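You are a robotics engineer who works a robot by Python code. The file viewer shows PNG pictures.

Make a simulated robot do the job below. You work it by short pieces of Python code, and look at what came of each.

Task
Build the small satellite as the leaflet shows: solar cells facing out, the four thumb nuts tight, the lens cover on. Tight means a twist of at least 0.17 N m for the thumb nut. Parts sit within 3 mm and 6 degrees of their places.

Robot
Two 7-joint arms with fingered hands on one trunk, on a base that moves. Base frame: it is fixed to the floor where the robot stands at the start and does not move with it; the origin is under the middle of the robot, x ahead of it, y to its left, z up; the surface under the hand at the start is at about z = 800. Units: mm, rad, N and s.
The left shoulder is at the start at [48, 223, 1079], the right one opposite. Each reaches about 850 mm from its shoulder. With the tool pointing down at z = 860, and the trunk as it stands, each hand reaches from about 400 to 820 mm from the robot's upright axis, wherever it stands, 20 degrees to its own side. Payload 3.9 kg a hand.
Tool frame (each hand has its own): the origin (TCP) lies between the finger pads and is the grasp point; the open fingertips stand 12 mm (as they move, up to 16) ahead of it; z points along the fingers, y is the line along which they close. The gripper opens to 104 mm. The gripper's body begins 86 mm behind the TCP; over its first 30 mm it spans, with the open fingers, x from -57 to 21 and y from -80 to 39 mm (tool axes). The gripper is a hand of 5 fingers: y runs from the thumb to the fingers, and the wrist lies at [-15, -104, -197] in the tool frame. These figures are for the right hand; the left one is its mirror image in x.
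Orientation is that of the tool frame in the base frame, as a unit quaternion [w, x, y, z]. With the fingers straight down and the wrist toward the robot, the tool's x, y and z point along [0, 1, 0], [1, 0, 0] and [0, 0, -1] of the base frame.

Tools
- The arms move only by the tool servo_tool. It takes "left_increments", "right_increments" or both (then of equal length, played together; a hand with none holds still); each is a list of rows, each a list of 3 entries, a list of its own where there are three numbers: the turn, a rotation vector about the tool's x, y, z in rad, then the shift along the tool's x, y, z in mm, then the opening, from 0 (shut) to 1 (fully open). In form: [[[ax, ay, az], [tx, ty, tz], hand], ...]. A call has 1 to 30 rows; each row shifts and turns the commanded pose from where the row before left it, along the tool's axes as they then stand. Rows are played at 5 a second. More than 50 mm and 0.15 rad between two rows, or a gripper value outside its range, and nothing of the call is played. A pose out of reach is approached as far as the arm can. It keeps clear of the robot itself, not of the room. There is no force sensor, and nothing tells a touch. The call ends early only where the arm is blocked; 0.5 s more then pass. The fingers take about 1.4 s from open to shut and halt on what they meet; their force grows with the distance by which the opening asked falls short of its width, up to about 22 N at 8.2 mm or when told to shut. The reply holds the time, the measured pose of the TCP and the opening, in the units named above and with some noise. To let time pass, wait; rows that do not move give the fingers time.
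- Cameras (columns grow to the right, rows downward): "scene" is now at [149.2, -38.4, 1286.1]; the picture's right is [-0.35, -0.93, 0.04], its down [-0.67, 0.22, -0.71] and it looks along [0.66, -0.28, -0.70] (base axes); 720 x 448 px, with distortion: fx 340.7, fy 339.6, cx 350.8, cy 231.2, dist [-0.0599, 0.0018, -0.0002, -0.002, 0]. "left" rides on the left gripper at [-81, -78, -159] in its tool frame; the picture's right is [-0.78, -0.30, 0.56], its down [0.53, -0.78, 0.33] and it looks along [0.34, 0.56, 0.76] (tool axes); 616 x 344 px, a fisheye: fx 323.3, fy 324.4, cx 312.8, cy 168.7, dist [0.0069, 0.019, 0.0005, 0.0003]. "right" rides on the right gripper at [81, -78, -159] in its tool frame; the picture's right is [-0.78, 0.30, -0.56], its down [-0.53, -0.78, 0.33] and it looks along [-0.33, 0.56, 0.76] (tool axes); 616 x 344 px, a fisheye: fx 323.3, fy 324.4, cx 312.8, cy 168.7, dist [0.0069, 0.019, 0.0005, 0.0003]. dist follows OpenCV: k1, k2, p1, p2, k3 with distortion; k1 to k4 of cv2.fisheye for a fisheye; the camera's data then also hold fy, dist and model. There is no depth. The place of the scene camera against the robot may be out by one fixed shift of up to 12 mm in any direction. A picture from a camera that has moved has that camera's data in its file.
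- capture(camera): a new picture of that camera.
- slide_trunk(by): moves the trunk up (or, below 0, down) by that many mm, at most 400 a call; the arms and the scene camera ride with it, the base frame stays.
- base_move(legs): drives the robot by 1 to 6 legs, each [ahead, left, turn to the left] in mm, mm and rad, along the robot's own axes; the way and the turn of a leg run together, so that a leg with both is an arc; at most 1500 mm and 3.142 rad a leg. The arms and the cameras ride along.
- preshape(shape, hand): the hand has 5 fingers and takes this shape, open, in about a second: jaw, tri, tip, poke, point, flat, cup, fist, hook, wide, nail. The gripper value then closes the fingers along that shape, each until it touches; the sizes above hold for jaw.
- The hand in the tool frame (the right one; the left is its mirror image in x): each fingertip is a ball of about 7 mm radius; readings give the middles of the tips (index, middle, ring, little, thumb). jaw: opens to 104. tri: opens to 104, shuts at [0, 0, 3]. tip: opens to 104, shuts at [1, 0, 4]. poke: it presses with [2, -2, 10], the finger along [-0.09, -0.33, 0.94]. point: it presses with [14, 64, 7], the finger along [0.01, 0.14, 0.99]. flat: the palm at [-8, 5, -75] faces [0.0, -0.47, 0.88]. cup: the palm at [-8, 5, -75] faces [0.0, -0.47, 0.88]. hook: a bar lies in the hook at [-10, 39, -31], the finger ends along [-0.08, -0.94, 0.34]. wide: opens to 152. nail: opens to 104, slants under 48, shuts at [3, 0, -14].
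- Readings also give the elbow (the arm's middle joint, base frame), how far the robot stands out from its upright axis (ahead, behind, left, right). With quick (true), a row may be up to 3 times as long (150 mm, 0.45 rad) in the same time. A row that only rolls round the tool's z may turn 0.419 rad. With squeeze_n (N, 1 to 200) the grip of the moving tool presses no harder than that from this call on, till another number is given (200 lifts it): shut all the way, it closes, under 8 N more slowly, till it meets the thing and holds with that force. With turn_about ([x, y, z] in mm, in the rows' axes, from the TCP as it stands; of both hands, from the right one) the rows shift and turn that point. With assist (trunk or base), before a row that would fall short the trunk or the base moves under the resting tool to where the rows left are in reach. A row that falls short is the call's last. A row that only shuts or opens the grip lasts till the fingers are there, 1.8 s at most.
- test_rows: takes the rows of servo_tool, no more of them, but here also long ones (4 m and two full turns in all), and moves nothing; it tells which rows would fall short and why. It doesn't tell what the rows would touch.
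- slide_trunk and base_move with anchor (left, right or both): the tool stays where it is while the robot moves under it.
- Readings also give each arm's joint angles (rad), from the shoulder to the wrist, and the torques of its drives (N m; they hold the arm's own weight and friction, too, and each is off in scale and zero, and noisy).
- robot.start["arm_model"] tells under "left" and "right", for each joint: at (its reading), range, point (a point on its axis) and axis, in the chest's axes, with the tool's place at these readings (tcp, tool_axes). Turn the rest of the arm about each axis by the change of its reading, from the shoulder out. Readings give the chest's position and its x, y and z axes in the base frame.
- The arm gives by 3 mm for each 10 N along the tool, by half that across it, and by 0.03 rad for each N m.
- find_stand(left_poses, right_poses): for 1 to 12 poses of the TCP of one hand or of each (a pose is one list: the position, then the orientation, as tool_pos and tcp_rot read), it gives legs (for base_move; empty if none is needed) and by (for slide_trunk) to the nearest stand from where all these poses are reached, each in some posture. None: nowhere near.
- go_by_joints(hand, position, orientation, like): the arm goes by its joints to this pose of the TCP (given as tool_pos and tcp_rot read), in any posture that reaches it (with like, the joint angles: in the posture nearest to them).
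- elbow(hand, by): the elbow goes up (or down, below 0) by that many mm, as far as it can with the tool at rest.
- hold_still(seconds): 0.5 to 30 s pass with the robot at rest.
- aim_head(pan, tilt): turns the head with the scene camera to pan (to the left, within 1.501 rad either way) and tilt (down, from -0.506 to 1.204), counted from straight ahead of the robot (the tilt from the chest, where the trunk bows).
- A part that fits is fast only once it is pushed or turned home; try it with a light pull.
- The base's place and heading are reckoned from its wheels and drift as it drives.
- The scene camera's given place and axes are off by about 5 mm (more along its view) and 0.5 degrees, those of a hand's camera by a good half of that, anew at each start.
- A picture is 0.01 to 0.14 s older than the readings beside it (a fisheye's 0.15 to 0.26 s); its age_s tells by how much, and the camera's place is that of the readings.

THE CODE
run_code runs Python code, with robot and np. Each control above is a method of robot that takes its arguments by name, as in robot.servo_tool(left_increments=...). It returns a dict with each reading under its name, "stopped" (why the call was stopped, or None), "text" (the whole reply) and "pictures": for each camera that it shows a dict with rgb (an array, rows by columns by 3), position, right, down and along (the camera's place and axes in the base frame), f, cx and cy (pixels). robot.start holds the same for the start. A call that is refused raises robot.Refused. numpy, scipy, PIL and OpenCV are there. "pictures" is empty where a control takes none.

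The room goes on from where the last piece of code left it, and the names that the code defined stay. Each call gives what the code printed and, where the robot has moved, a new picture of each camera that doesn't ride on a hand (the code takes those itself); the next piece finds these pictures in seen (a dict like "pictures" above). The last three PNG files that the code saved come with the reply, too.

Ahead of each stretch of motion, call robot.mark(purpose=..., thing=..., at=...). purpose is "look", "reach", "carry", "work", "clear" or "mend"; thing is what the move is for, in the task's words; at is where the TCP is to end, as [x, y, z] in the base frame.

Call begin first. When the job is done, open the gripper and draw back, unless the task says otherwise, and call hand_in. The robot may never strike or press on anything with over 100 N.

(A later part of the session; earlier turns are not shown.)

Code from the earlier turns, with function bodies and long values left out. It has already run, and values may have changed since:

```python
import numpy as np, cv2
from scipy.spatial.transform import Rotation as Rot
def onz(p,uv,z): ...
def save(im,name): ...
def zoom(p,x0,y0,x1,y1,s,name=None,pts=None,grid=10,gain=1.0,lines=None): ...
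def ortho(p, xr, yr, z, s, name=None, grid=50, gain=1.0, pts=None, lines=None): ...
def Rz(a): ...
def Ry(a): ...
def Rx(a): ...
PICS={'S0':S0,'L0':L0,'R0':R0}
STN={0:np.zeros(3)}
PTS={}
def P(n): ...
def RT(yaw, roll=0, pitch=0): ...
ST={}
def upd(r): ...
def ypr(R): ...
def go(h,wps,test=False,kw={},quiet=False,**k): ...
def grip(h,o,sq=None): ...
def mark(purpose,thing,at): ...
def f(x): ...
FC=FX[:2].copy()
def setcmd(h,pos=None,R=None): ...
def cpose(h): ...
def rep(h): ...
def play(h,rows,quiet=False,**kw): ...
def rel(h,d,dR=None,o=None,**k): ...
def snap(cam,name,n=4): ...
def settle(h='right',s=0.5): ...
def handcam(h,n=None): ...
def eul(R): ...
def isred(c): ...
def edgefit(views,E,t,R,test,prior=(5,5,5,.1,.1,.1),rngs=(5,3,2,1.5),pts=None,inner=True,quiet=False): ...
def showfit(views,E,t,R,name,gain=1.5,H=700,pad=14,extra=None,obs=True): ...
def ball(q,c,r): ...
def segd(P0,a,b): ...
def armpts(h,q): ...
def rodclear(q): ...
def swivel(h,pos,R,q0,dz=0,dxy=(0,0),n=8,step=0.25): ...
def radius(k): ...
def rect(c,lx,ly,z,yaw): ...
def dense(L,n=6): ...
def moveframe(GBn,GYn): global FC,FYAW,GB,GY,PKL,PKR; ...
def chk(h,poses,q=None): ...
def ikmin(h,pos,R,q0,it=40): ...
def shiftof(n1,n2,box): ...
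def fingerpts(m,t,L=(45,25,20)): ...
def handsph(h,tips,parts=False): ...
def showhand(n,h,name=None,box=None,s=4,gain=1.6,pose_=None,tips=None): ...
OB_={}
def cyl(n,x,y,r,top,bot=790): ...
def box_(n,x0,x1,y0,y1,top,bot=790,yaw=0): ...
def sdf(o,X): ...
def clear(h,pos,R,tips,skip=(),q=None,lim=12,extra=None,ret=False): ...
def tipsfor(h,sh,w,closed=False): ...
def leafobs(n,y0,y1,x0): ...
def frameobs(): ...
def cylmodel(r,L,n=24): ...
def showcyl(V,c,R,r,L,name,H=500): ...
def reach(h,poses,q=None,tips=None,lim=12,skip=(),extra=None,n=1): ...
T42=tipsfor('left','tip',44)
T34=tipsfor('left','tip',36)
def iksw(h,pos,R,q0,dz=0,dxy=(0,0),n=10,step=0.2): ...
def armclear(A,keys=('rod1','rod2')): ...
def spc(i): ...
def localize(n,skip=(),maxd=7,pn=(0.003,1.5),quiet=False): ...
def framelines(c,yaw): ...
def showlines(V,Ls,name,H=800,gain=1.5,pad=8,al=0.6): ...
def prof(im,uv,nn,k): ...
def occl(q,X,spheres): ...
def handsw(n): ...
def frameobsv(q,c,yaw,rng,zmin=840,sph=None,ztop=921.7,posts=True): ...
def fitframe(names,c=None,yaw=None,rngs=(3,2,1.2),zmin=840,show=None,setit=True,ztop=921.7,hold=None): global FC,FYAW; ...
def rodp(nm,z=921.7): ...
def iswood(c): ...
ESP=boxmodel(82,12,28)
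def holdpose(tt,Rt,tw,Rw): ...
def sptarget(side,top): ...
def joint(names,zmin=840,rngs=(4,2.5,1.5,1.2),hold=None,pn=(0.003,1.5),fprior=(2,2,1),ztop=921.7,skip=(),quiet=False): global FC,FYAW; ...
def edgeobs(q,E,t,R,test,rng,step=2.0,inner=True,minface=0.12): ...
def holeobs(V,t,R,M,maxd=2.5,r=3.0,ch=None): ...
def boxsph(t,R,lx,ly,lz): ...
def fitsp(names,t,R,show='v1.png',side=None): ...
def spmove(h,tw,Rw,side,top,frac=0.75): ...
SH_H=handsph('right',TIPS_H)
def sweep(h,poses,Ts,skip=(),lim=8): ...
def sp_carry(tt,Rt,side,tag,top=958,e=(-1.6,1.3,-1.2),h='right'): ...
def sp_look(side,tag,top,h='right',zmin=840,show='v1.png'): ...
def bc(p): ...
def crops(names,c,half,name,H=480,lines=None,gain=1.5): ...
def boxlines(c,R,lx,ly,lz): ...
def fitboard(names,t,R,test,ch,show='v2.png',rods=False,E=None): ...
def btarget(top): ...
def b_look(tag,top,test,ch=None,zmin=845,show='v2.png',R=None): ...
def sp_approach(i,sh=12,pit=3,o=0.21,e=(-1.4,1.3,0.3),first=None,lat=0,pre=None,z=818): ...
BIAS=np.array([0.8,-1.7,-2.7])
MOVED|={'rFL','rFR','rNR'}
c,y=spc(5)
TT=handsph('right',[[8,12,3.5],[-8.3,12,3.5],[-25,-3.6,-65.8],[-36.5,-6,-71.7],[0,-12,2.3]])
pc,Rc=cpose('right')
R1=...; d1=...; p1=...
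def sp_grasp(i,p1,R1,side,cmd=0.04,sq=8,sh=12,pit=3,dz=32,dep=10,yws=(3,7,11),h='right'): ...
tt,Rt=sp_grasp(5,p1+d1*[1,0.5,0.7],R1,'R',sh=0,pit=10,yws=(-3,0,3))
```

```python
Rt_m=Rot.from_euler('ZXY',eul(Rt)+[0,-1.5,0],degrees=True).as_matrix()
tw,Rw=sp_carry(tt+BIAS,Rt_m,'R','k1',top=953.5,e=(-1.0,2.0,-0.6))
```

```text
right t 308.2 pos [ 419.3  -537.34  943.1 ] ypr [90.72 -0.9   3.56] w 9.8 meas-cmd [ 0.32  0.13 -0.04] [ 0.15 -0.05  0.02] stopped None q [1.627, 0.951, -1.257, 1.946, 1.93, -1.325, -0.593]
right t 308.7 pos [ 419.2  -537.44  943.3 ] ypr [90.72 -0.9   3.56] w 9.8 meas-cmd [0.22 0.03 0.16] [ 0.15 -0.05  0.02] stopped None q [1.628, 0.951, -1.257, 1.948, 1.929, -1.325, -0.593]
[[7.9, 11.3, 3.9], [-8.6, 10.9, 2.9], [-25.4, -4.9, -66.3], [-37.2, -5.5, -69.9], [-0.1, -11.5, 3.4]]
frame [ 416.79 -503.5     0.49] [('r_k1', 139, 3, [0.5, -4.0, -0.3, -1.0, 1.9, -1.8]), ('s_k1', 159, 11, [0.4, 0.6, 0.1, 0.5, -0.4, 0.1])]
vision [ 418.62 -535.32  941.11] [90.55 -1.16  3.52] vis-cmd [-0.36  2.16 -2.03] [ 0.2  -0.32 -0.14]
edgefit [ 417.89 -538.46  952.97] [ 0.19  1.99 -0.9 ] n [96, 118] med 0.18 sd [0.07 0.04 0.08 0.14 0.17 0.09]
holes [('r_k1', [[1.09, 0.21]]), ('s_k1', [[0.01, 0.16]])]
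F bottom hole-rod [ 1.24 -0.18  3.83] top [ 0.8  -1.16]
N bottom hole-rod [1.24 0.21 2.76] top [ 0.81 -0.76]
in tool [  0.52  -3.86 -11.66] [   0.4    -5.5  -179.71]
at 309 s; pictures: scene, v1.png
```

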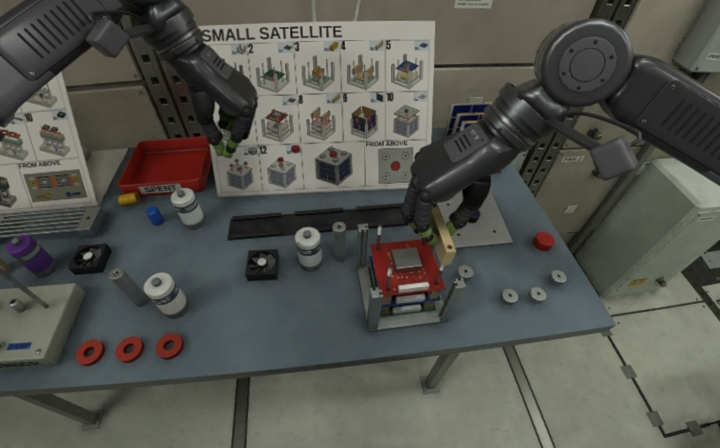

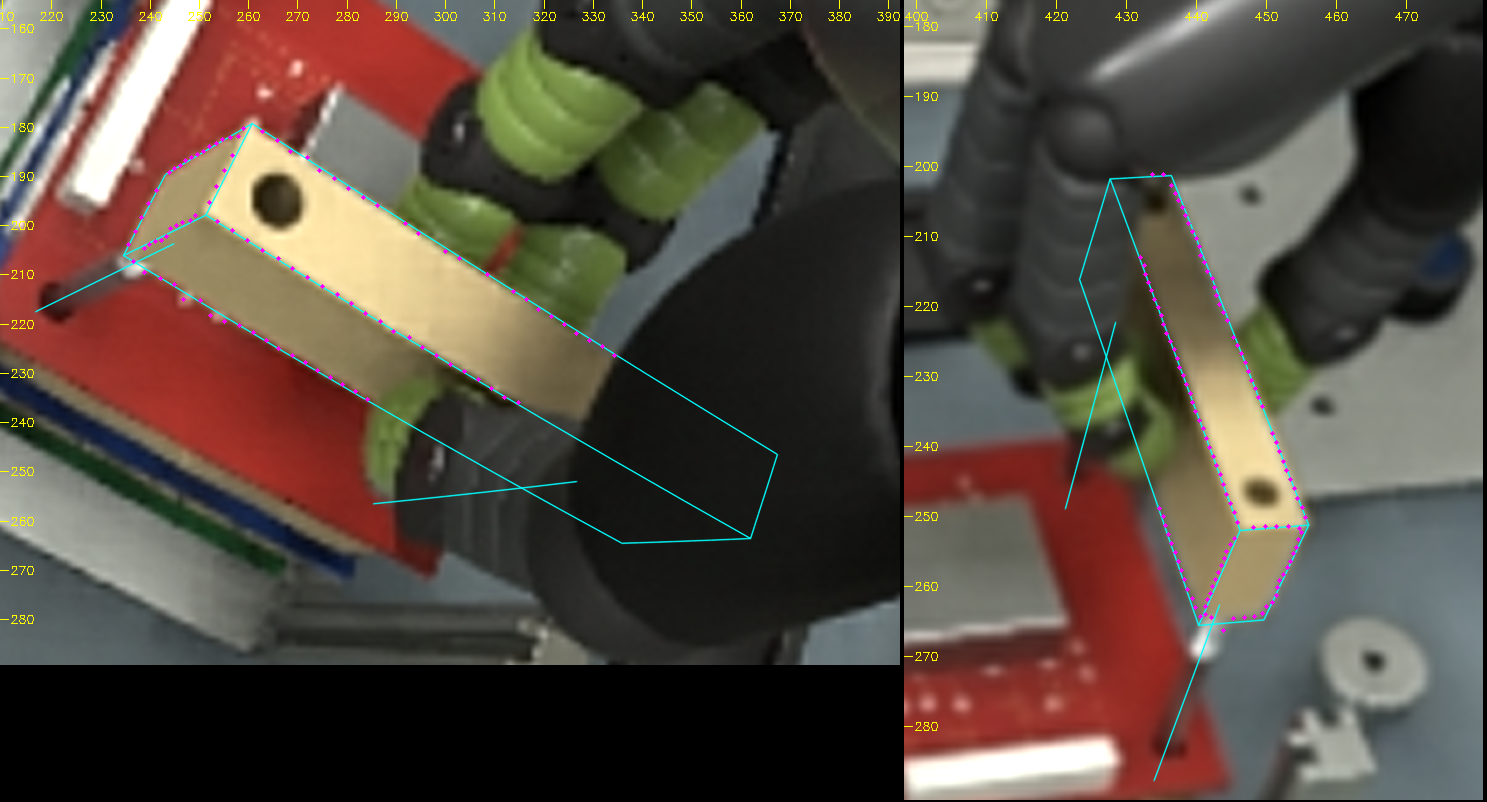

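```python
pa,Ra=spmove('right',tw,Rw,'R',951.3,frac=0.7)
go('right',[(pa+[0.25,0,0],Ra,None,2),(pa+[0.25,0,-11],None,None,3)],blend=0.3); settle('right')
tw,Rw=sp_look('R','k2',940,zmin=875)
```

```text
right t 310.4 pos [ 417.9  -536.64  931.  ] ypr [90.92 -0.07  5.04] w 9.8 meas-cmd [-0.28  0.4   0.56] [ 0.05  0.13 -0.01] stopped None q [1.613, 0.942, -1.272, 1.95, 1.906, -1.33, -0.586]
right t 310.9 pos [ 417.9  -536.64  931.  ] ypr [90.92 -0.07  5.04] w 9.8 meas-cmd [-0.28  0.4   0.56] [ 0.05  0.13 -0.01] stopped None q [1.613, 0.942, -1.272, 1.95, 1.906, -1.33, -0.588]
[[7.9, 11.3, 3.9], [-8.6, 10.9, 2.9], [-25.4, -4.9, -66.3], [-37.2, -5.5, -69.9], [-0.1, -11.5, 3.4]]
frame [ 416.77 -503.4     0.47] [('r_k2', 98, 3, [1.8, -3.4, -1.6, -1.3, 1.4, -1.0]), ('s_k2', 128, 9, [0.4, 1.6, -0.1, 1.0, -0.2, 0.2])]
vision [ 416.78 -535.38  929.03] [90.83 -0.34  5.02] vis-cmd [-1.39  1.66 -1.4 ] [ 0.08 -0.14 -0.1 ]
edgefit [ 416.29 -538.25  940.86] [ 0.51  0.84 -0.58] n [93, 121] med 0.15 sd [0.06 0.04 0.08 0.13 0.16 0.09]
holes [('r_k2', [[0.86, 0.36]]), ('s_k2', [[0.19, -0.02], [-0.01, 0.11]])]
F bottom hole-rod [-0.49 -0.42 -8.49] top [-0.77 -0.84]
N bottom hole-rod [-0.48 -0.46 -9.18] top [-0.76 -0.87]
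in tool [  0.47  -3.89 -11.54] [  0.32  -5.86 179.79]
at 311 s; pictures: scene, v1.png
```

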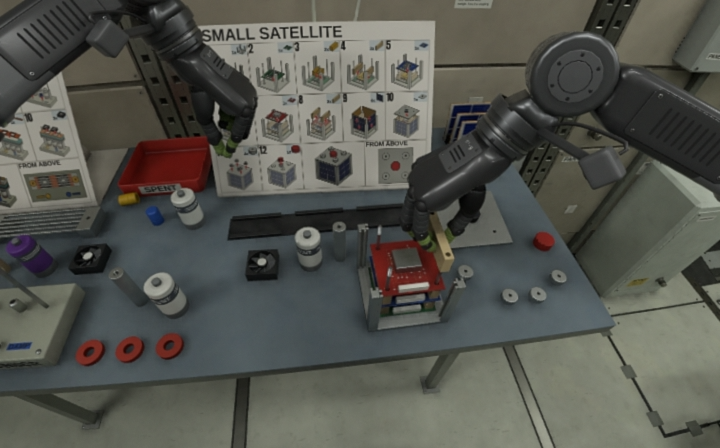

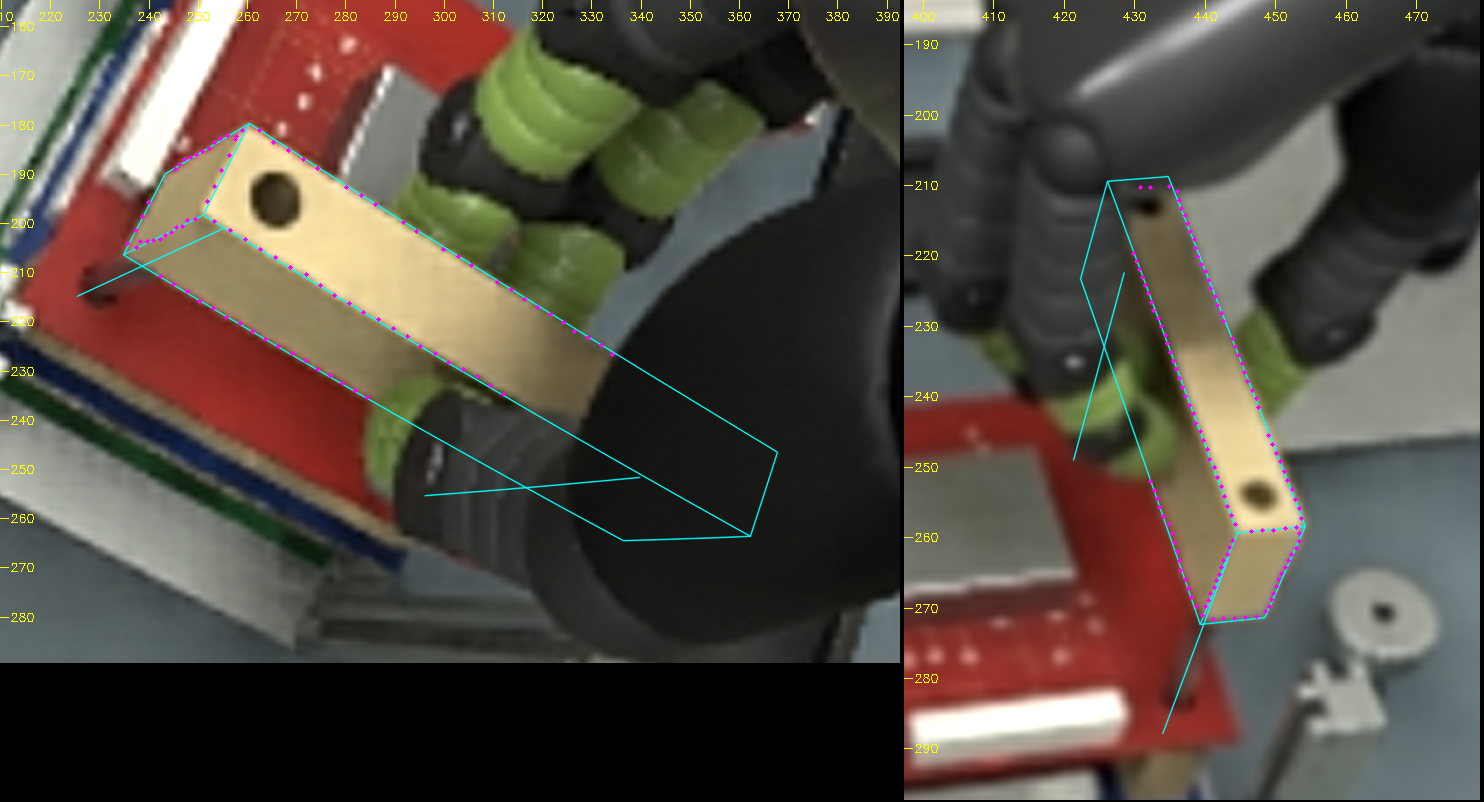

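```python
pc,Rc=cpose('right')
go('right',[(pc+[0.5,0.5,-10],None,None,6),(pc+[0.6,0.3,-29],None,None,8)],blend=4)
mark('clear','spacer',pc+[0,0,25])
play('right',[[[0,0,0],[0,0,0],0.12],[[0,0,0],[0,0,0],0.19]])
c1=snap('right','r_k3')
pc,Rc=cpose('right')
go('right',[(pc+[0,0,20],None,None,12),(pc+[0,0,55],None,None,22)],blend=5)
a=snap('scene','s_k4'); c2=snap('right','r_k4')
save(np.hstack([zoom(c1,200,130,400,330,4,gain=1.7),zoom(a,350,200,490,340,800/140+1e-3,gain=1.5)[:800]]),'v1.png')
save(np.hstack([ortho(P('S0'),(330,720),(-40,380),815,2,grid=50,gain=1.4),ortho(P('L0'),(330,720),(-40,380),815,2,grid=50,gain=1.4)]),'v2.png')
zoom(PICS['S0'],0,0,720,448,2,'v3.png',grid=50,gain=1.2)
```

```text
right t 312.4 pos [ 420.4  -536.74  901.4 ] ypr [90.92 -0.07  5.04] w 9.8 meas-cmd [ 1.62  0.   -0.04] [ 0.05  0.13 -0.01] stopped None q [1.553, 0.946, -1.293, 1.955, 1.857, -1.283, -0.613]
right t 313.9 pos [ 420.4  -536.64  901.7 ] ypr [90.92 -0.07  5.04] w 20.3 meas-cmd [1.62 0.1  0.26] [ 0.05  0.13 -0.01] stopped None q [1.555, 0.946, -1.292, 1.955, 1.857, -1.283, -0.611]
right t 315.3 pos [ 418.9  -536.64  956.8 ] ypr [90.93 -0.19  4.93] w 20.3 meas-cmd [0.12 0.1  0.36] [ 0.17  0.02 -0.  ] stopped None q [1.689, 0.932, -1.265, 1.932, 1.96, -1.37, -0.567]
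at 315 s; pictures: scene, v1.png, v2.png, v3.png
```

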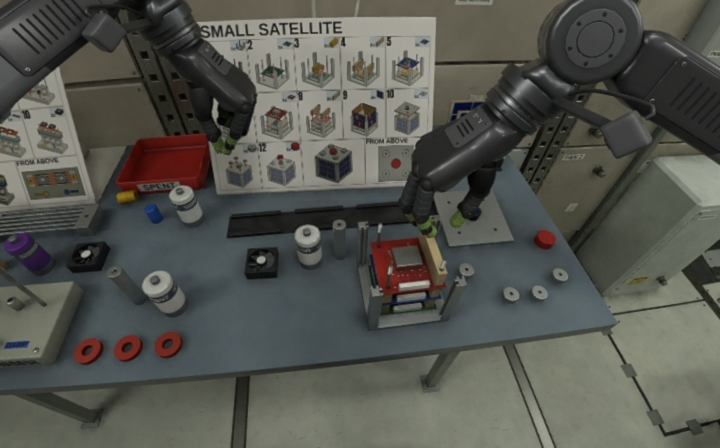

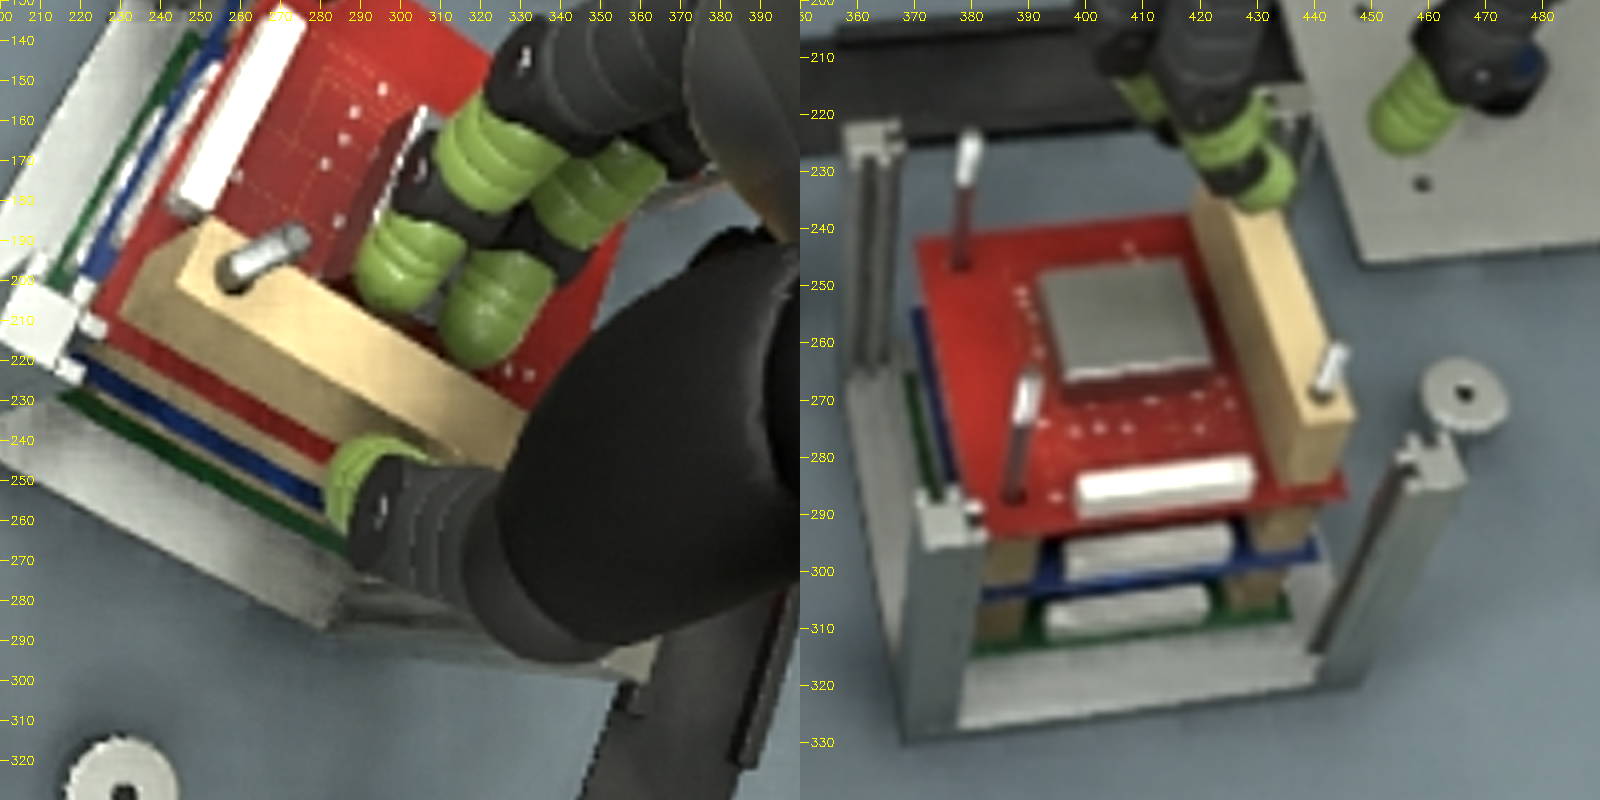

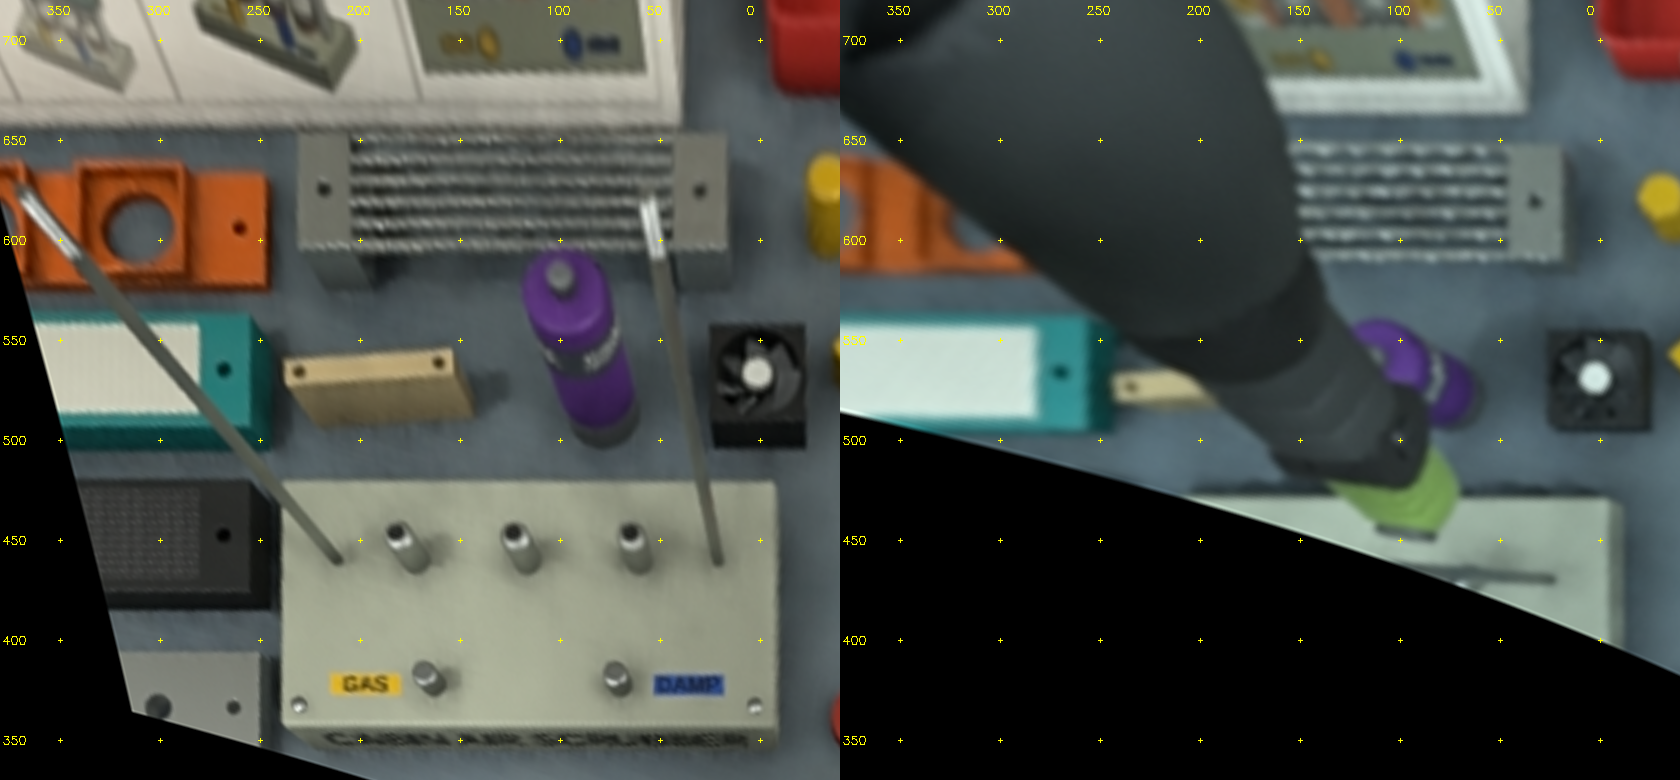

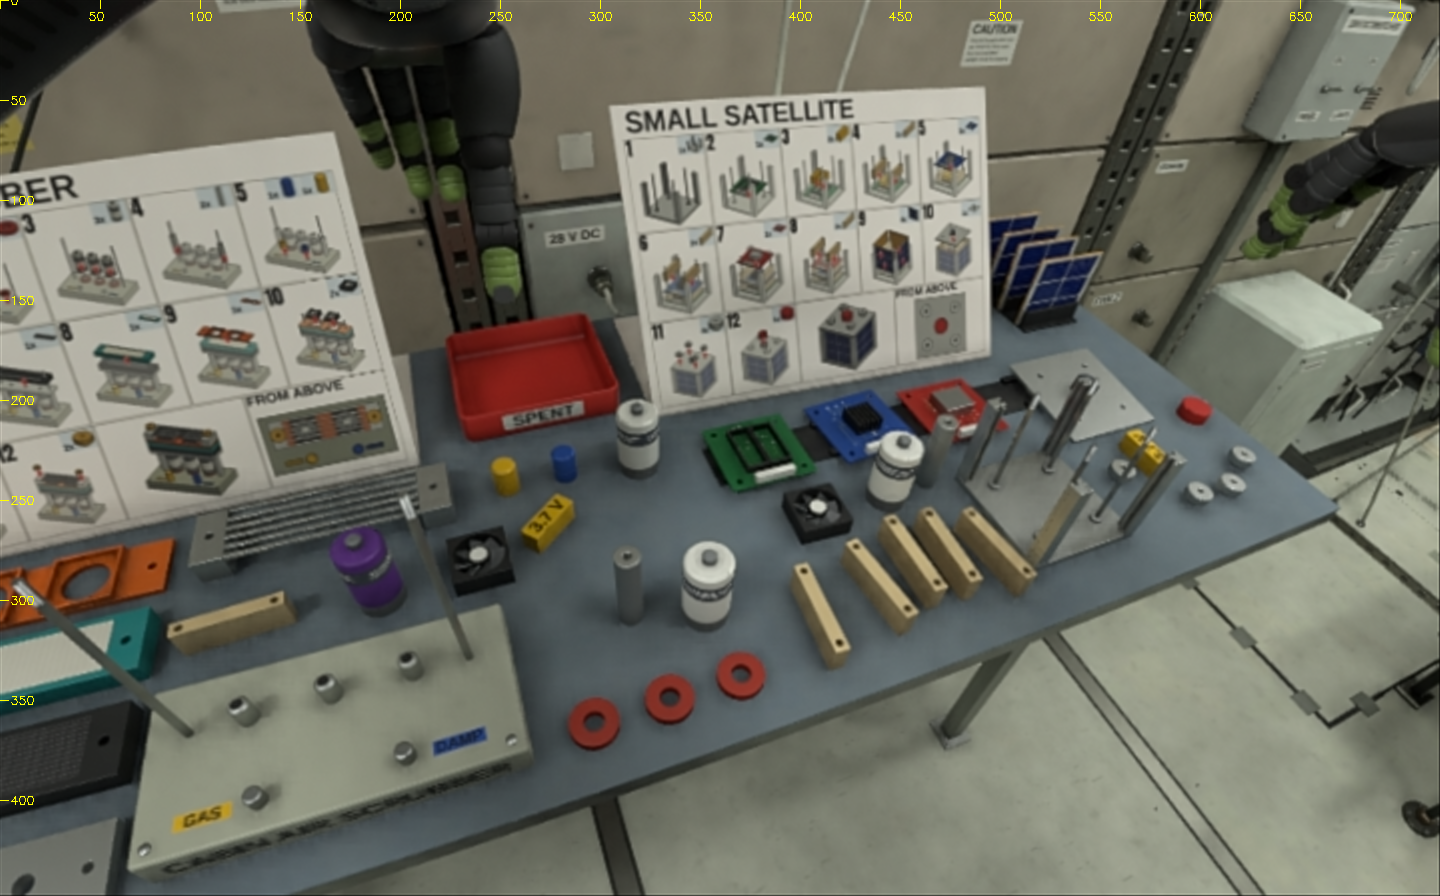

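```python
cyl('bottle3',517,79,21,886); cyl('bottletop3',517,79,7,895); box_('teal',498,560,245,470,826); box_('grille',588,646,14,228,826)
for y_ in (60,116,172): cyl('nip%d'%y_,432,y_,7,850)
box_('scrub',348,472,-10,234,828)
c6,y6=spc(6); print(c6,y6)
qL=np.array(ST['left_joint angles']); print(qL,ST['left_elbow'])
T20=tipsfor('left','tri',24)
for rl,pit in((15,10),(20,10),(20,6),(24,10),(24,6)):
    print(rl,pit,clear('left',np.r_[c6[:2],819],RT(y6-90,rl,pit),T20,skip=('table','sp6'),lim=35))
poses={'cap':((676,-20,814.5),RT(-82,12)),'mid1':((500,-205,814.5),RT(-105,8)),'mid2':((500,-205,813.5),RT(-15,-36)),'put':((612,-35,818),RT(-6,40)),'sp6':(np.r_[c6[:2],819],RT(y6-90,20,9)),'frame':((417,-469,945),RT(-90,20,5))}
for dxy,dz in [((0,180),60),((30,180),100),((30,260),100),((0,380),100)]:
    print(dxy,dz)
    for k,(pos,R) in poses.items():
        o=iksw('left',pos,R,np.array([1.8,0.8,-1.7,1.7,1.3,-1.2,0.3]),dz,dxy,n=8,step=0.25)
        print('   ',k,[(int(el[2]),float(round(m,1)),armclear(A)) for q,m,el,A in o[::2] if m>0.1])
```

```text
[525.46 189.12 828.15] 93.6439501328113
[ 1.81  0.39 -1.4   1.    1.87 -1.62 -1.04] [359.3, -54.5, 1111.7]
15 10 [(16.3, 'grille', 'index'), (20.9, 'rod2', 'wrist'), (24.5, 'scrub', 'thumbtip'), (26.9, 'rod1', 'cam')]
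20 10 [(15.5, 'grille', 'index'), (20.9, 'rod1', 'cam'), (24.4, 'scrub', 'thumbtip')]
20 6 [(10.0, 'rod1', 'cam'), (18.2, 'grille', 'index'), (22.8, 'scrub', 'thumbtip'), (29.3, 'rod2', 'wrist')]
24 10 [(14.7, 'grille', 'index'), (18.2, 'rod1', 'cam'), (24.4, 'scrub', 'thumbtip'), (34.8, 'bottle3', 'thumb')]
24 6 [(6.2, 'rod1', 'cam'), (17.5, 'grille', 'index'), (22.7, 'scrub', 'thumbtip'), (34.6, 'bottle3', 'thumb')]
(0, 180) 60
    cap [(973, 0.5, -6), (980, 0.6, 17), (997, 0.7, 37), (1022, 0.7, 35), (1051, 0.7, 35), (1080, 0.6, 46), (1107, 0.3, 64)]
    mid1 [(881, 0.2, 32), (903, 0.4, 3), (943, 0.6, -22), (995, 0.8, -37), (1051, 0.9, -12), (1105, 0.7, 13), (1151, 0.5, 34), (1186, 0.1, 50)]
    mid2 [(833, 0.5, 22), (863, 0.7, 11), (911, 0.7, 1), (966, 0.7, -8), (1021, 0.7, -13), (1072, 0.7, -17), (1112, 0.5, -20), (1142, 0.3, -18)]
    put [(889, 0.4, 34), (926, 0.4, 7), (976, 0.4, -13), (1031, 0.4, -24), (1090, 0.5, 0), (1147, 0.4, 34)]
    sp6 [(917, 0.4, 18), (970, 0.5, 11), (1021, 0.6, 10), (1065, 0.7, 13), (1105, 0.8, 17), (1148, 0.5, 23)]
    frame [(1063, 0.1, 94), (1133, 0.2, 125), (1204, 0.1, 190)]
(30, 180) 100
    cap [(970, 0.5, -1), (981, 0.6, 28), (1004, 0.8, 32), (1036, 0.9, 21), (1071, 0.9, 29), (1105, 0.7, 49), (1136, 0.3, 71)]
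    mid1 [(897, 0.3, 28), (921, 0.5, -3), (963, 0.7, -29), (1015, 0.9, -29), (1072, 0.9, -1), (1126, 0.7, 24), (1171, 0.4, 45), (1203, 0.2, 59)]
    mid2 [(859, 0.5, 22), (888, 0.7, 11), (933, 0.7, 0), (983, 0.7, -9), (1032, 0.7, -16), (1077, 0.7, -21), (1115, 0.5, -25), (1147, 0.3, -22)]
    put [(905, 0.4, 32), (941, 0.4, 3), (989, 0.4, -20), (1044, 0.4, -26), (1102, 0.5, 5), (1159, 0.3, 40)]
    sp6 [(946, 0.5, 17), (1001, 0.5, 12), (1050, 0.6, 12), (1091, 0.7, 14), (1129, 0.7, 19), (1168, 0.5, 24)]
    frame [(1064, 0.1, 85), (1137, 0.1, 122), (1215, 0.1, 191)]
(30, 260) 100
    cap [(967, 0.4, 26), (977, 0.6, 27), (1000, 0.7, -1), (1033, 0.8, -9), (1070, 0.8, 13), (1106, 0.7, 40), (1138, 0.4, 64)]
    mid1 [(909, 0.2, 19), (924, 0.4, -12), (960, 0.5, -38), (1010, 0.6, -28), (1067, 0.7, 1), (1122, 0.6, 26), (1166, 0.4, 44), (1196, 0.2, 56)]
    mid2 [(860, 0.3, 22), (874, 0.5, 10), (909, 0.7, -4), (958, 0.8, -15), (1012, 0.8, -23), (1065, 0.7, -30), (1113, 0.5, -34), (1153, 0.3, -24)]
    put [(916, 0.3, 19), (948, 0.3, -9), (992, 0.3, -32), (1044, 0.4, -27), (1100, 0.5, 5), (1155, 0.3, 37)]
    sp6 [(925, 0.3, 7), (977, 0.4, -1), (1029, 0.5, -2), (1078, 0.6, 3), (1126, 0.6, 11), (1175, 0.4, 20)]
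    frame []
(0, 380) 100
    cap [(1040, 0.2, 27), (1041, 0.2, 21), (1049, 0.3, 15), (1061, 0.4, 15), (1076, 0.4, 22), (1093, 0.4, 33), (1108, 0.3, 45)]
    mid1 [(1000, 0.2, -29), (1030, 0.2, -22), (1068, 0.2, -4), (1105, 0.2, 14), (1137, 0.2, 28)]
    mid2 [(906, 0.3, 2), (939, 0.4, -10), (988, 0.5, -20), (1044, 0.5, -27), (1097, 0.4, -31), (1141, 0.3, -25)]
    put [(1053, 0.1, -9)]
    sp6 [(919, 0.2, -3), (963, 0.2, -15), (1016, 0.3, -14), (1074, 0.5, -3), (1134, 0.6, 9), (1194, 0.3, 22)]
    frame []
at 315 s; pictures: none, as the robot has not moved
```

```python
print('legs',onz(P('s_c1'),np.array([[90,421.],[429,386.]]),0),onz(P('S0'),np.array([[475,368.]]),0))
for z in (150,250): print('base front',z,onz(P('r_e4'),np.array([[177,150.],[165,195],[150,215],[100,235],[170,110],[130,65],[3,160],[20,205]]),z)[:,:2].round().tolist())
poses={'cap':((676,-20,814.5),RT(-82,12)),'cap20':((676,-20,814.5),RT(-82,20)),'mid1':((400,-330,814.5),RT(-100,8)),'mid2':((400,-330,813.5),RT(-10,-36)),'put':((612,-35,818),RT(-6,40)),'sp6':(np.r_[c6[:2],819],RT(y6-90,21,10)),'frame':((417,-469,945),RT(-90,20,5))}
for dxy,dz in [((0,0),60),((50,0),100),((50,70),100),((30,100),80)]:
    print(dxy,dz)
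    for k,(pos,R) in poses.items():
        o=iksw('left',pos,R,np.array([1.8,0.8,-1.7,1.7,1.3,-1.2,0.3]),dz,dxy,n=8,step=0.25)
        print('   ',k,[(int(el[2]),float(round(m,1)),armclear(A)) for q,m,el,A in o[::2] if m>0.1])
for p_ in ((400,-330),(390,-350),(410,-350),(380,-320)):
    print(p_,clear('left',np.r_[p_,814.5],RT(-100,8),T42,lim=25,skip=['table']),clear('left',np.r_[p_,813.5],RT(-10,-36),T34,lim=25,skip=['table']))
```

```text
legs [[ 475.34  453.46    0.  ]
 [ 471.23 -720.17    0.  ]] [[ 470.52 -720.82    0.  ]]
base front 150 [[199.0, -191.0], [272.0, -328.0], [279.0, -406.0], [211.0, -552.0], [81.0, -104.0], [-144.0, -92.0], [-155.0, -615.0], [-17.0, -660.0]]
base front 250 [[215.0, -237.0], [280.0, -360.0], [286.0, -430.0], [225.0, -560.0], [109.0, -159.0], [-93.0, -148.0], [-103.0, -617.0], [21.0, -657.0]]
(0, 0) 60
    cap []
    cap20 [(1005, 0.5, -30), (1008, 0.5, -37), (1018, 0.5, -30), (1034, 0.5, -17), (1052, 0.5, -4), (1071, 0.5, 6), (1089, 0.2, 16)]
    mid1 [(848, 0.3, 167), (891, 0.5, 131), (947, 0.5, 100), (1006, 0.5, 79), (1065, 0.5, 75), (1125, 0.5, 92), (1179, 0.3, 119), (1214, 0.1, 140)]
    mid2 [(830, 0.3, 185), (874, 0.3, 173), (925, 0.3, 154), (973, 0.3, 138), (1017, 0.3, 123), (1059, 0.3, 110), (1100, 0.3, 104), (1141, 0.2, 106)]
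    put [(883, 0.6, 78), (927, 0.6, 54), (977, 0.6, 37), (1029, 0.7, 26), (1079, 0.7, 27), (1131, 0.4, 43)]
    sp6 [(960, 0.7, 34), (1009, 0.8, 34), (1049, 0.9, 34), (1081, 1.0, 34), (1108, 0.9, 34), (1135, 0.5, 34), (1168, 0.1, 34)]
    frame [(904, 0.1, 223), (946, 0.3, 150), (1011, 0.5, 96), (1089, 0.5, 96), (1171, 0.5, 155), (1250, 0.5, 235), (1320, 0.4, 312), (1364, 0.2, 358)]
(50, 0) 100
    cap [(1006, 0.4, -25), (1014, 0.5, -31), (1030, 0.6, -17), (1052, 0.6, 2), (1077, 0.6, 20), (1101, 0.5, 36), (1124, 0.2, 49)]
    cap20 [(972, 0.4, -39), (986, 0.6, -33), (1011, 0.7, -12), (1041, 0.9, 8), (1072, 0.8, 24), (1102, 0.6, 38), (1130, 0.3, 50)]
    mid1 [(873, 0.4, 160), (917, 0.4, 120), (971, 0.4, 85), (1026, 0.4, 61), (1082, 0.4, 59), (1140, 0.4, 82), (1200, 0.2, 119)]
    mid2 [(875, 0.2, 185), (912, 0.2, 172), (953, 0.2, 151), (992, 0.2, 131), (1028, 0.2, 112), (1063, 0.2, 95), (1100, 0.2, 83), (1139, 0.2, 83)]
    put [(904, 0.6, 70), (951, 0.6, 44), (1001, 0.6, 25), (1050, 0.6, 14), (1098, 0.7, 20), (1147, 0.4, 40)]
    sp6 [(1018, 0.8, 34), (1069, 0.9, 34), (1102, 1.0, 34), (1125, 1.0, 34), (1144, 0.9, 34), (1164, 0.5, 34), (1190, 0.1, 34)]
    frame [(909, 0.1, 206), (953, 0.3, 131), (1020, 0.4, 79), (1100, 0.4, 93), (1186, 0.4, 163), (1269, 0.4, 245), (1337, 0.4, 306), (1376, 0.3, 337)]
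(50, 70) 100
    cap [(974, 0.4, -37), (987, 0.5, -10), (1011, 0.7, 13), (1042, 0.8, 34), (1075, 0.9, 51), (1106, 0.6, 66), (1136, 0.3, 77)]
    cap20 [(949, 0.5, -27), (969, 0.7, 3), (1000, 0.8, 25), (1037, 1.0, 42), (1074, 0.9, 53), (1108, 0.6, 65), (1140, 0.3, 75)]
    mid1 [(863, 0.3, 155), (896, 0.5, 107), (947, 0.5, 63), (1007, 0.5, 30), (1071, 0.5, 31), (1138, 0.5, 70), (1195, 0.3, 112), (1226, 0.2, 135)]
    mid2 [(848, 0.3, 185), (867, 0.3, 173), (902, 0.3, 145), (944, 0.3, 115), (988, 0.3, 86), (1036, 0.3, 58), (1086, 0.3, 46), (1139, 0.2, 63)]
    put [(897, 0.5, 53), (940, 0.5, 23), (990, 0.5, 1), (1043, 0.5, -11), (1097, 0.6, 6), (1152, 0.4, 36)]
    sp6 [(996, 0.7, 31), (1051, 0.8, 29), (1090, 0.8, 30), (1117, 0.8, 31), (1140, 0.8, 33), (1165, 0.5, 34), (1196, 0.1, 34)]
    frame [(921, 0.1, 201), (958, 0.3, 128), (1021, 0.4, 78), (1101, 0.5, 94), (1188, 0.5, 166), (1273, 0.4, 242), (1340, 0.3, 297), (1376, 0.1, 323)]
(30, 100) 80
    cap [(969, 0.4, -29), (980, 0.5, -3), (1002, 0.7, 19), (1031, 0.8, 38), (1063, 0.8, 52), (1094, 0.6, 65), (1123, 0.3, 74)]
    cap20 [(941, 0.5, -20), (958, 0.6, 9), (988, 0.8, 31), (1024, 1.0, 42), (1061, 0.9, 42), (1096, 0.7, 54), (1128, 0.3, 71)]
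    mid1 [(851, 0.3, 154), (882, 0.5, 105), (933, 0.6, 61), (995, 0.6, 28), (1064, 0.6, 27), (1135, 0.6, 69), (1202, 0.3, 119), (1236, 0.1, 144)]
    mid2 [(825, 0.3, 185), (839, 0.3, 173), (874, 0.3, 142), (921, 0.3, 109), (974, 0.3, 79), (1029, 0.3, 52), (1088, 0.3, 44), (1146, 0.2, 69)]
    put [(887, 0.5, 46), (929, 0.4, 17), (981, 0.4, -4), (1036, 0.5, -16), (1092, 0.5, 3), (1150, 0.4, 35)]
    sp6 [(961, 0.5, 27), (1016, 0.7, 24), (1060, 0.8, 25), (1093, 0.8, 27), (1122, 0.8, 29), (1152, 0.5, 32), (1189, 0.1, 34)]
    frame [(960, 0.2, 133), (1020, 0.3, 82), (1098, 0.4, 92), (1183, 0.4, 160), (1264, 0.3, 235), (1330, 0.2, 294)]
(400, -330) [(21.3, 'bottle2', 'little')] [(21.0, 'fan1', 'index')]
(390, -350) [] []
(410, -350) [(10.9, 'bottle2', 'little'), (24.1, 'bottletop2', 'little')] [(10.0, 'bottle2', 'index'), (13.1, 'fan1', 'little'), (24.0, 'bottletop2', 'index')]
(380, -320) [] []
at 315 s; pictures: none, as the robot has not moved
```

```python
mark('mend','yellow cap',(650,-240,1065))
upd(robot.slide_trunk(by=100)); print(ST['stopped'],ST['chest position'],ST['chest axes'][0])
upd(robot.base_move(legs=[[60,15,0]])); print(ST['stopped'],ST['robot x, y, heading'])
upd(robot.aim_head(pan=0.35,tilt=0.80))
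STN[2]=STN[1].copy(); CUR=2; setcmd('left'); setcmd('right'); rep('left'); rep('right')
a=snap('scene','s_m0'); zoom(a,0,0,720,448,2,'v1.png',grid=50,gain=1.2)
localize('s_m0',pn=(0.01,6),maxd=8)
print([k for k in PTS if k not in MOVED])
```

```text
None [-16.7, -381.9, 1186.2] [0.9993, -0.0009, -0.0366]
None [59.4, -367.2, 0.003]
left t 320.0 pos [ 649.49 -242.83 1064.8 ] ypr [-97.85  -0.12  15.2 ] w 0.0 meas-cmd [0. 0. 0.] [0. 0. 0.] stopped None q [1.515, 0.182, -0.791, 0.764, 1.297, -1.869, -1.168]
right t 320.0 pos [ 478.9  -521.84 1056.3 ] ypr [90.92  0.04  4.93] w 20.3 meas-cmd [0. 0. 0.] [0. 0. 0.] stopped None q [1.257, 0.754, -0.834, 1.813, 1.752, -1.637, -0.565]
s_m0 loc 12 med 0.07 [-0.16 -0.59 -0.51  0.36 -0.13 -0.51] bad set()
['fan1', 'fan2', 'n1', 'n2', 'ring2', 'ring3', 'sp6a', 'sp6b', 'tFL', 'tFR', 'tNL', 'tNR', 'tube1', 'tube2', 'n3', 'n4']
at 320 s; pictures: scene, v1.png
```

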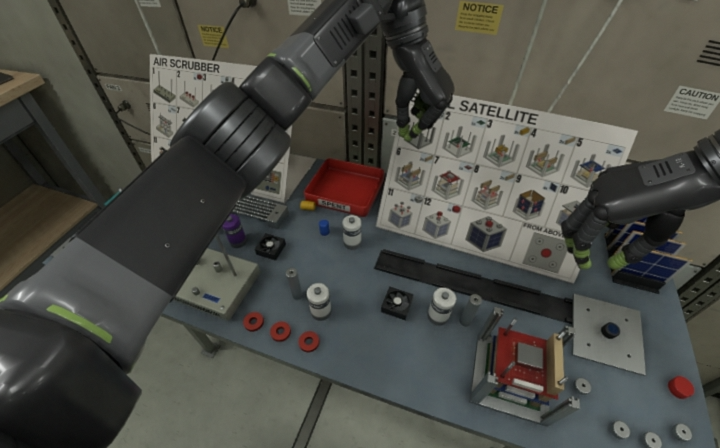

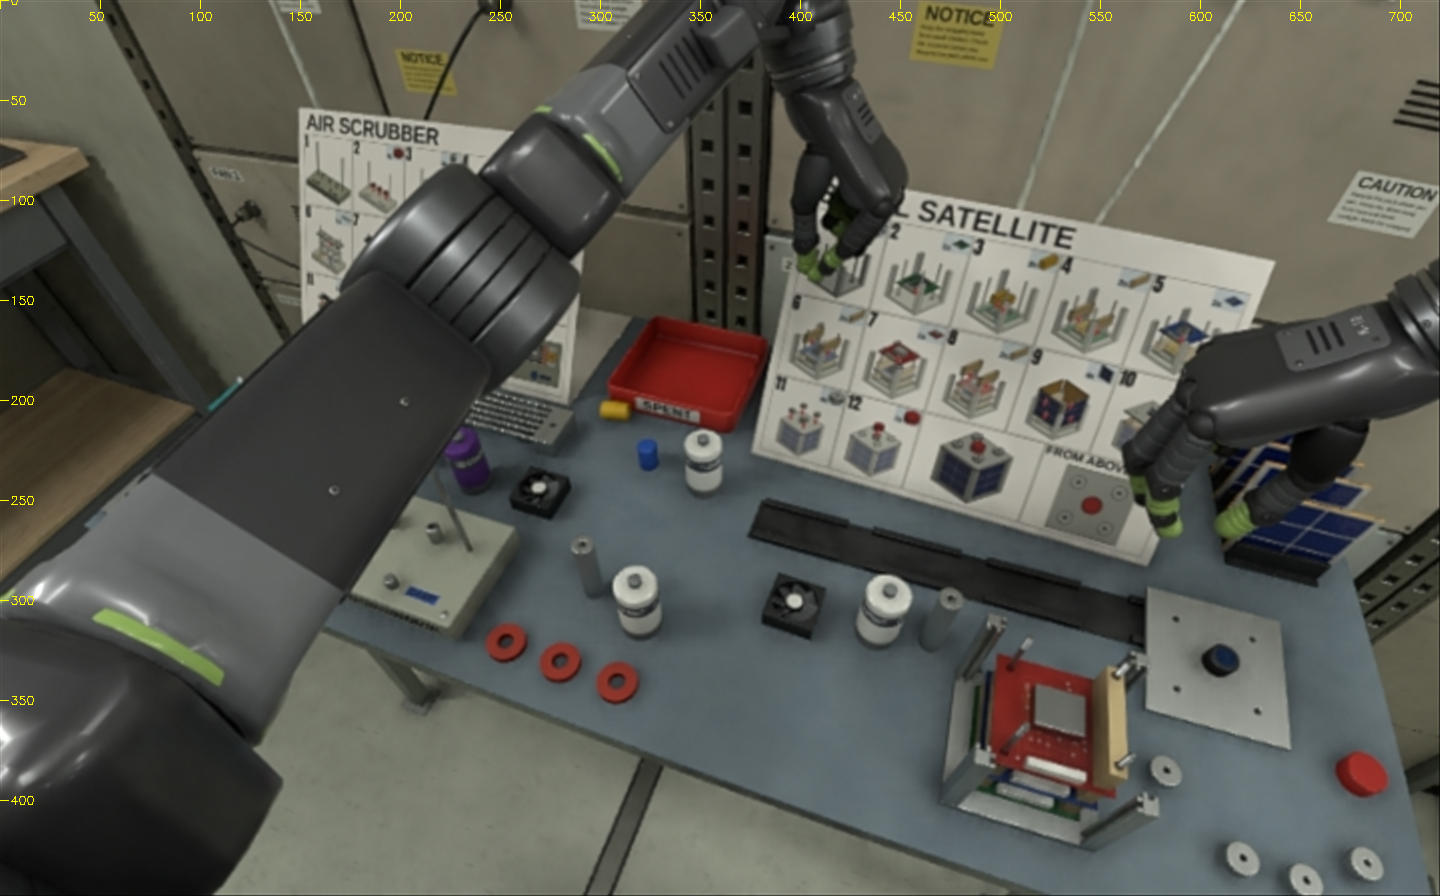

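```python
print(ST['left_elbow'],ST['chest position'])
for k,(pos,R) in poses.items():
    o=iksw('left',pos,R,np.array([1.8,0.8,-1.7,1.7,1.3,-1.2,0.3]),0,(0,0),n=10,step=0.2)
    print('   ',k,[(int(el[2]),float(round(m,1)),armclear(A)) for q,m,el,A in o[::2] if m>0.1])
q=reach('left',[((660,-150,980),RT(-90,10,5)),((676,-20,900),RT(-82,18)),((676,-20,850),RT(-82,18)),((676,-20,814.5),RT(-82,18))],tips=T42,lim=40)
go('left',[((665,-60,930),RT(-84,16),0.3),((676,-20,880),RT(-82,18),0.4),((676,-20,815),RT(-82,18),0.4)],test=True)
```

```text
[405.7, -99.2, 1167.4] [43.0, -367.8, 1185.9]
    cap [(1036, 0.5, -11), (1038, 0.5, -14), (1045, 0.5, -10), (1054, 0.5, -3), (1066, 0.5, 7), (1080, 0.5, 17), (1094, 0.5, 27), (1108, 0.4, 36)]
    cap20 [(991, 0.5, -37), (997, 0.6, -41), (1010, 0.7, -24), (1028, 0.8, -7), (1049, 0.8, 8), (1072, 0.8, 20), (1094, 0.6, 31), (1115, 0.4, 41), (1134, 0.1, 49)]
    mid1 [(876, 0.4, 167), (906, 0.5, 136), (945, 0.5, 106), (990, 0.5, 81), (1035, 0.5, 64), (1081, 0.5, 63), (1129, 0.5, 79), (1179, 0.4, 107), (1227, 0.1, 139)]
    mid2 [(870, 0.3, 185), (896, 0.3, 179), (928, 0.3, 163), (961, 0.3, 147), (993, 0.3, 130), (1024, 0.3, 114), (1055, 0.3, 100), (1086, 0.3, 89), (1118, 0.3, 85), (1152, 0.2, 89)]
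    put [(905, 0.7, 75), (938, 0.6, 54), (977, 0.6, 37), (1017, 0.6, 23), (1057, 0.7, 16), (1096, 0.7, 21), (1136, 0.5, 37), (1177, 0.3, 57)]
    sp6 [(998, 0.8, 34), (1041, 0.9, 34), (1077, 1.0, 34), (1103, 1.0, 34), (1124, 1.0, 34), (1143, 0.9, 34), (1162, 0.6, 34), (1184, 0.3, 34)]
    frame [(916, 0.2, 221), (945, 0.3, 158), (991, 0.5, 106), (1048, 0.5, 79), (1113, 0.5, 102), (1181, 0.5, 158), (1248, 0.5, 225), (1308, 0.5, 285), (1352, 0.3, 326), (1377, 0.2, 348)]
[ 660 -150  980] [-90.  10.   5.] err 0.0 marg 0.37 el [ 362.   -2. 1081.] []
[676 -20 900] [-82.  18.   0.] err 0.0 marg 0.59 el [ 317.   46. 1050.] [(28.8, 'rod1', 'arm')]
[676 -20 850] [-82.  18.   0.] err 0.0 marg 0.66 el [ 316.   37. 1035.] [(3.2, 'rod1', 'arm'), (7.6, 'tray', 'indextip'), (27.7, 'grille', 'thumbtip'), (32.2, 'leaflet2', 'thumbtip'), (39.0, 'table', 'indextip')]
[676. -20. 814.] [-82.  18.   0.] err 0.0 marg 0.69 el [ 318.   27. 1026.] [(-13.8, 'rod1', 'arm'), (1.2, 'tray', 'indextip'), (3.5, 'table', 'indextip'), (11.1, 'grille', 'thumbtip'), (25.3, 'leaflet2', 'thumbtip'), (34.3, 'bottletop3', 'cam'), (37.3, 'bluecap', 'index'), (38.7, 'bottle3', 'cam')]
11 every row is in reach
left fingertips at the last pose, as now bent (base frame): [[677.0, -23.0, 810.0], [668.0, -18.0, 873.0], [680.0, -13.0, 884.0], [690.0, -12.0, 893.0], [679.0, -14.0, 813.0]]
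at 320 s; pictures: scene
```

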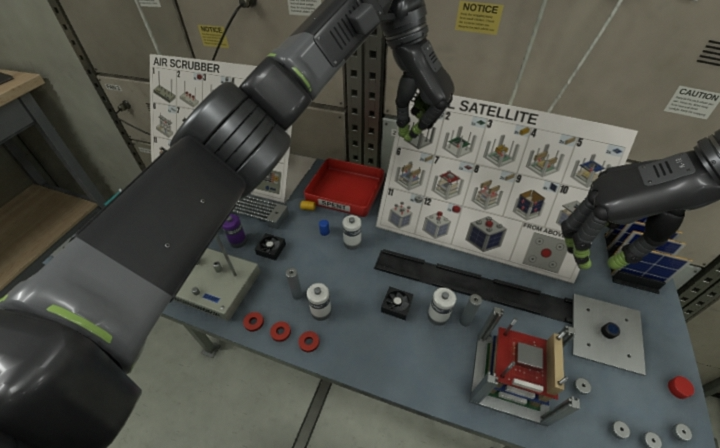

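```python
mark('mend','yellow cap',(676,-20,815))
go('left',[((672,-30,940),RT(-82,17),0.42,40)],w=0.13)
print(ST['left_elbow'],armclear(np.array(armpts('left',np.array(ST['left_joint angles']))[0])))
upd(robot.elbow(hand='left',by=90)); rep('left'); print(ST['left_elbow'],ST['chest position'])
q=reach('left',[((676,-20,900),RT(-82,17)),((676,-20,850),RT(-82,17)),((676,-20,814.5),RT(-82,17))],tips=T42,lim=40)
b=snap('left','l_m1'); zoom(b,0,0,616,344,2,'v1.png',grid=50,gain=1.5)
```

```text
left t 322.7 pos [672.58 -29.63 938.2 ] ypr [-82.15  16.96   0.22] w 42.0 meas-cmd [ 0.58  0.37 -1.8 ] [ 0.2   0.07 -0.08] stopped None q [1.091, 0.675, -0.576, 0.972, 1.459, -1.456, -1.489]
[320.0, 52.4, 1068.7] 50
left t 324.6 pos [672.88 -28.93 939.1 ] ypr [-82.01  16.95   0.09] w 42.0 meas-cmd [ 0.88  1.07 -0.9 ] [0.07 0.06 0.01] stopped None q [1.515, 0.843, -1.58, 0.972, 2.185, -1.096, -1.583]
[312.9, 88.0, 1161.0] [44.3, -366.1, 1186.0]
[676 -20 900] [-82.  17.   0.] err 0.0 marg 0.65 el [ 320.   84. 1141.] []
[676 -20 850] [-82.  17.   0.] err 0.0 marg 0.62 el [ 325.   72. 1117.] [(7.6, 'tray', 'indextip'), (27.7, 'grille', 'thumbtip'), (32.3, 'leaflet2', 'thumbtip'), (39.0, 'table', 'indextip')]
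[676. -20. 814.] [-82.  17.   0.] err 0.0 marg 0.60 el [ 331.   59. 1098.] [(1.3, 'tray', 'indextip'), (3.5, 'table', 'indextip'), (11.4, 'grille', 'thumbtip'), (25.3, 'leaflet2', 'thumbtip'), (33.1, 'rod1', 'arm'), (36.8, 'bottletop3', 'cam'), (38.0, 'bluecap', 'index')]
at 325 s; pictures: scene, v1.png
```

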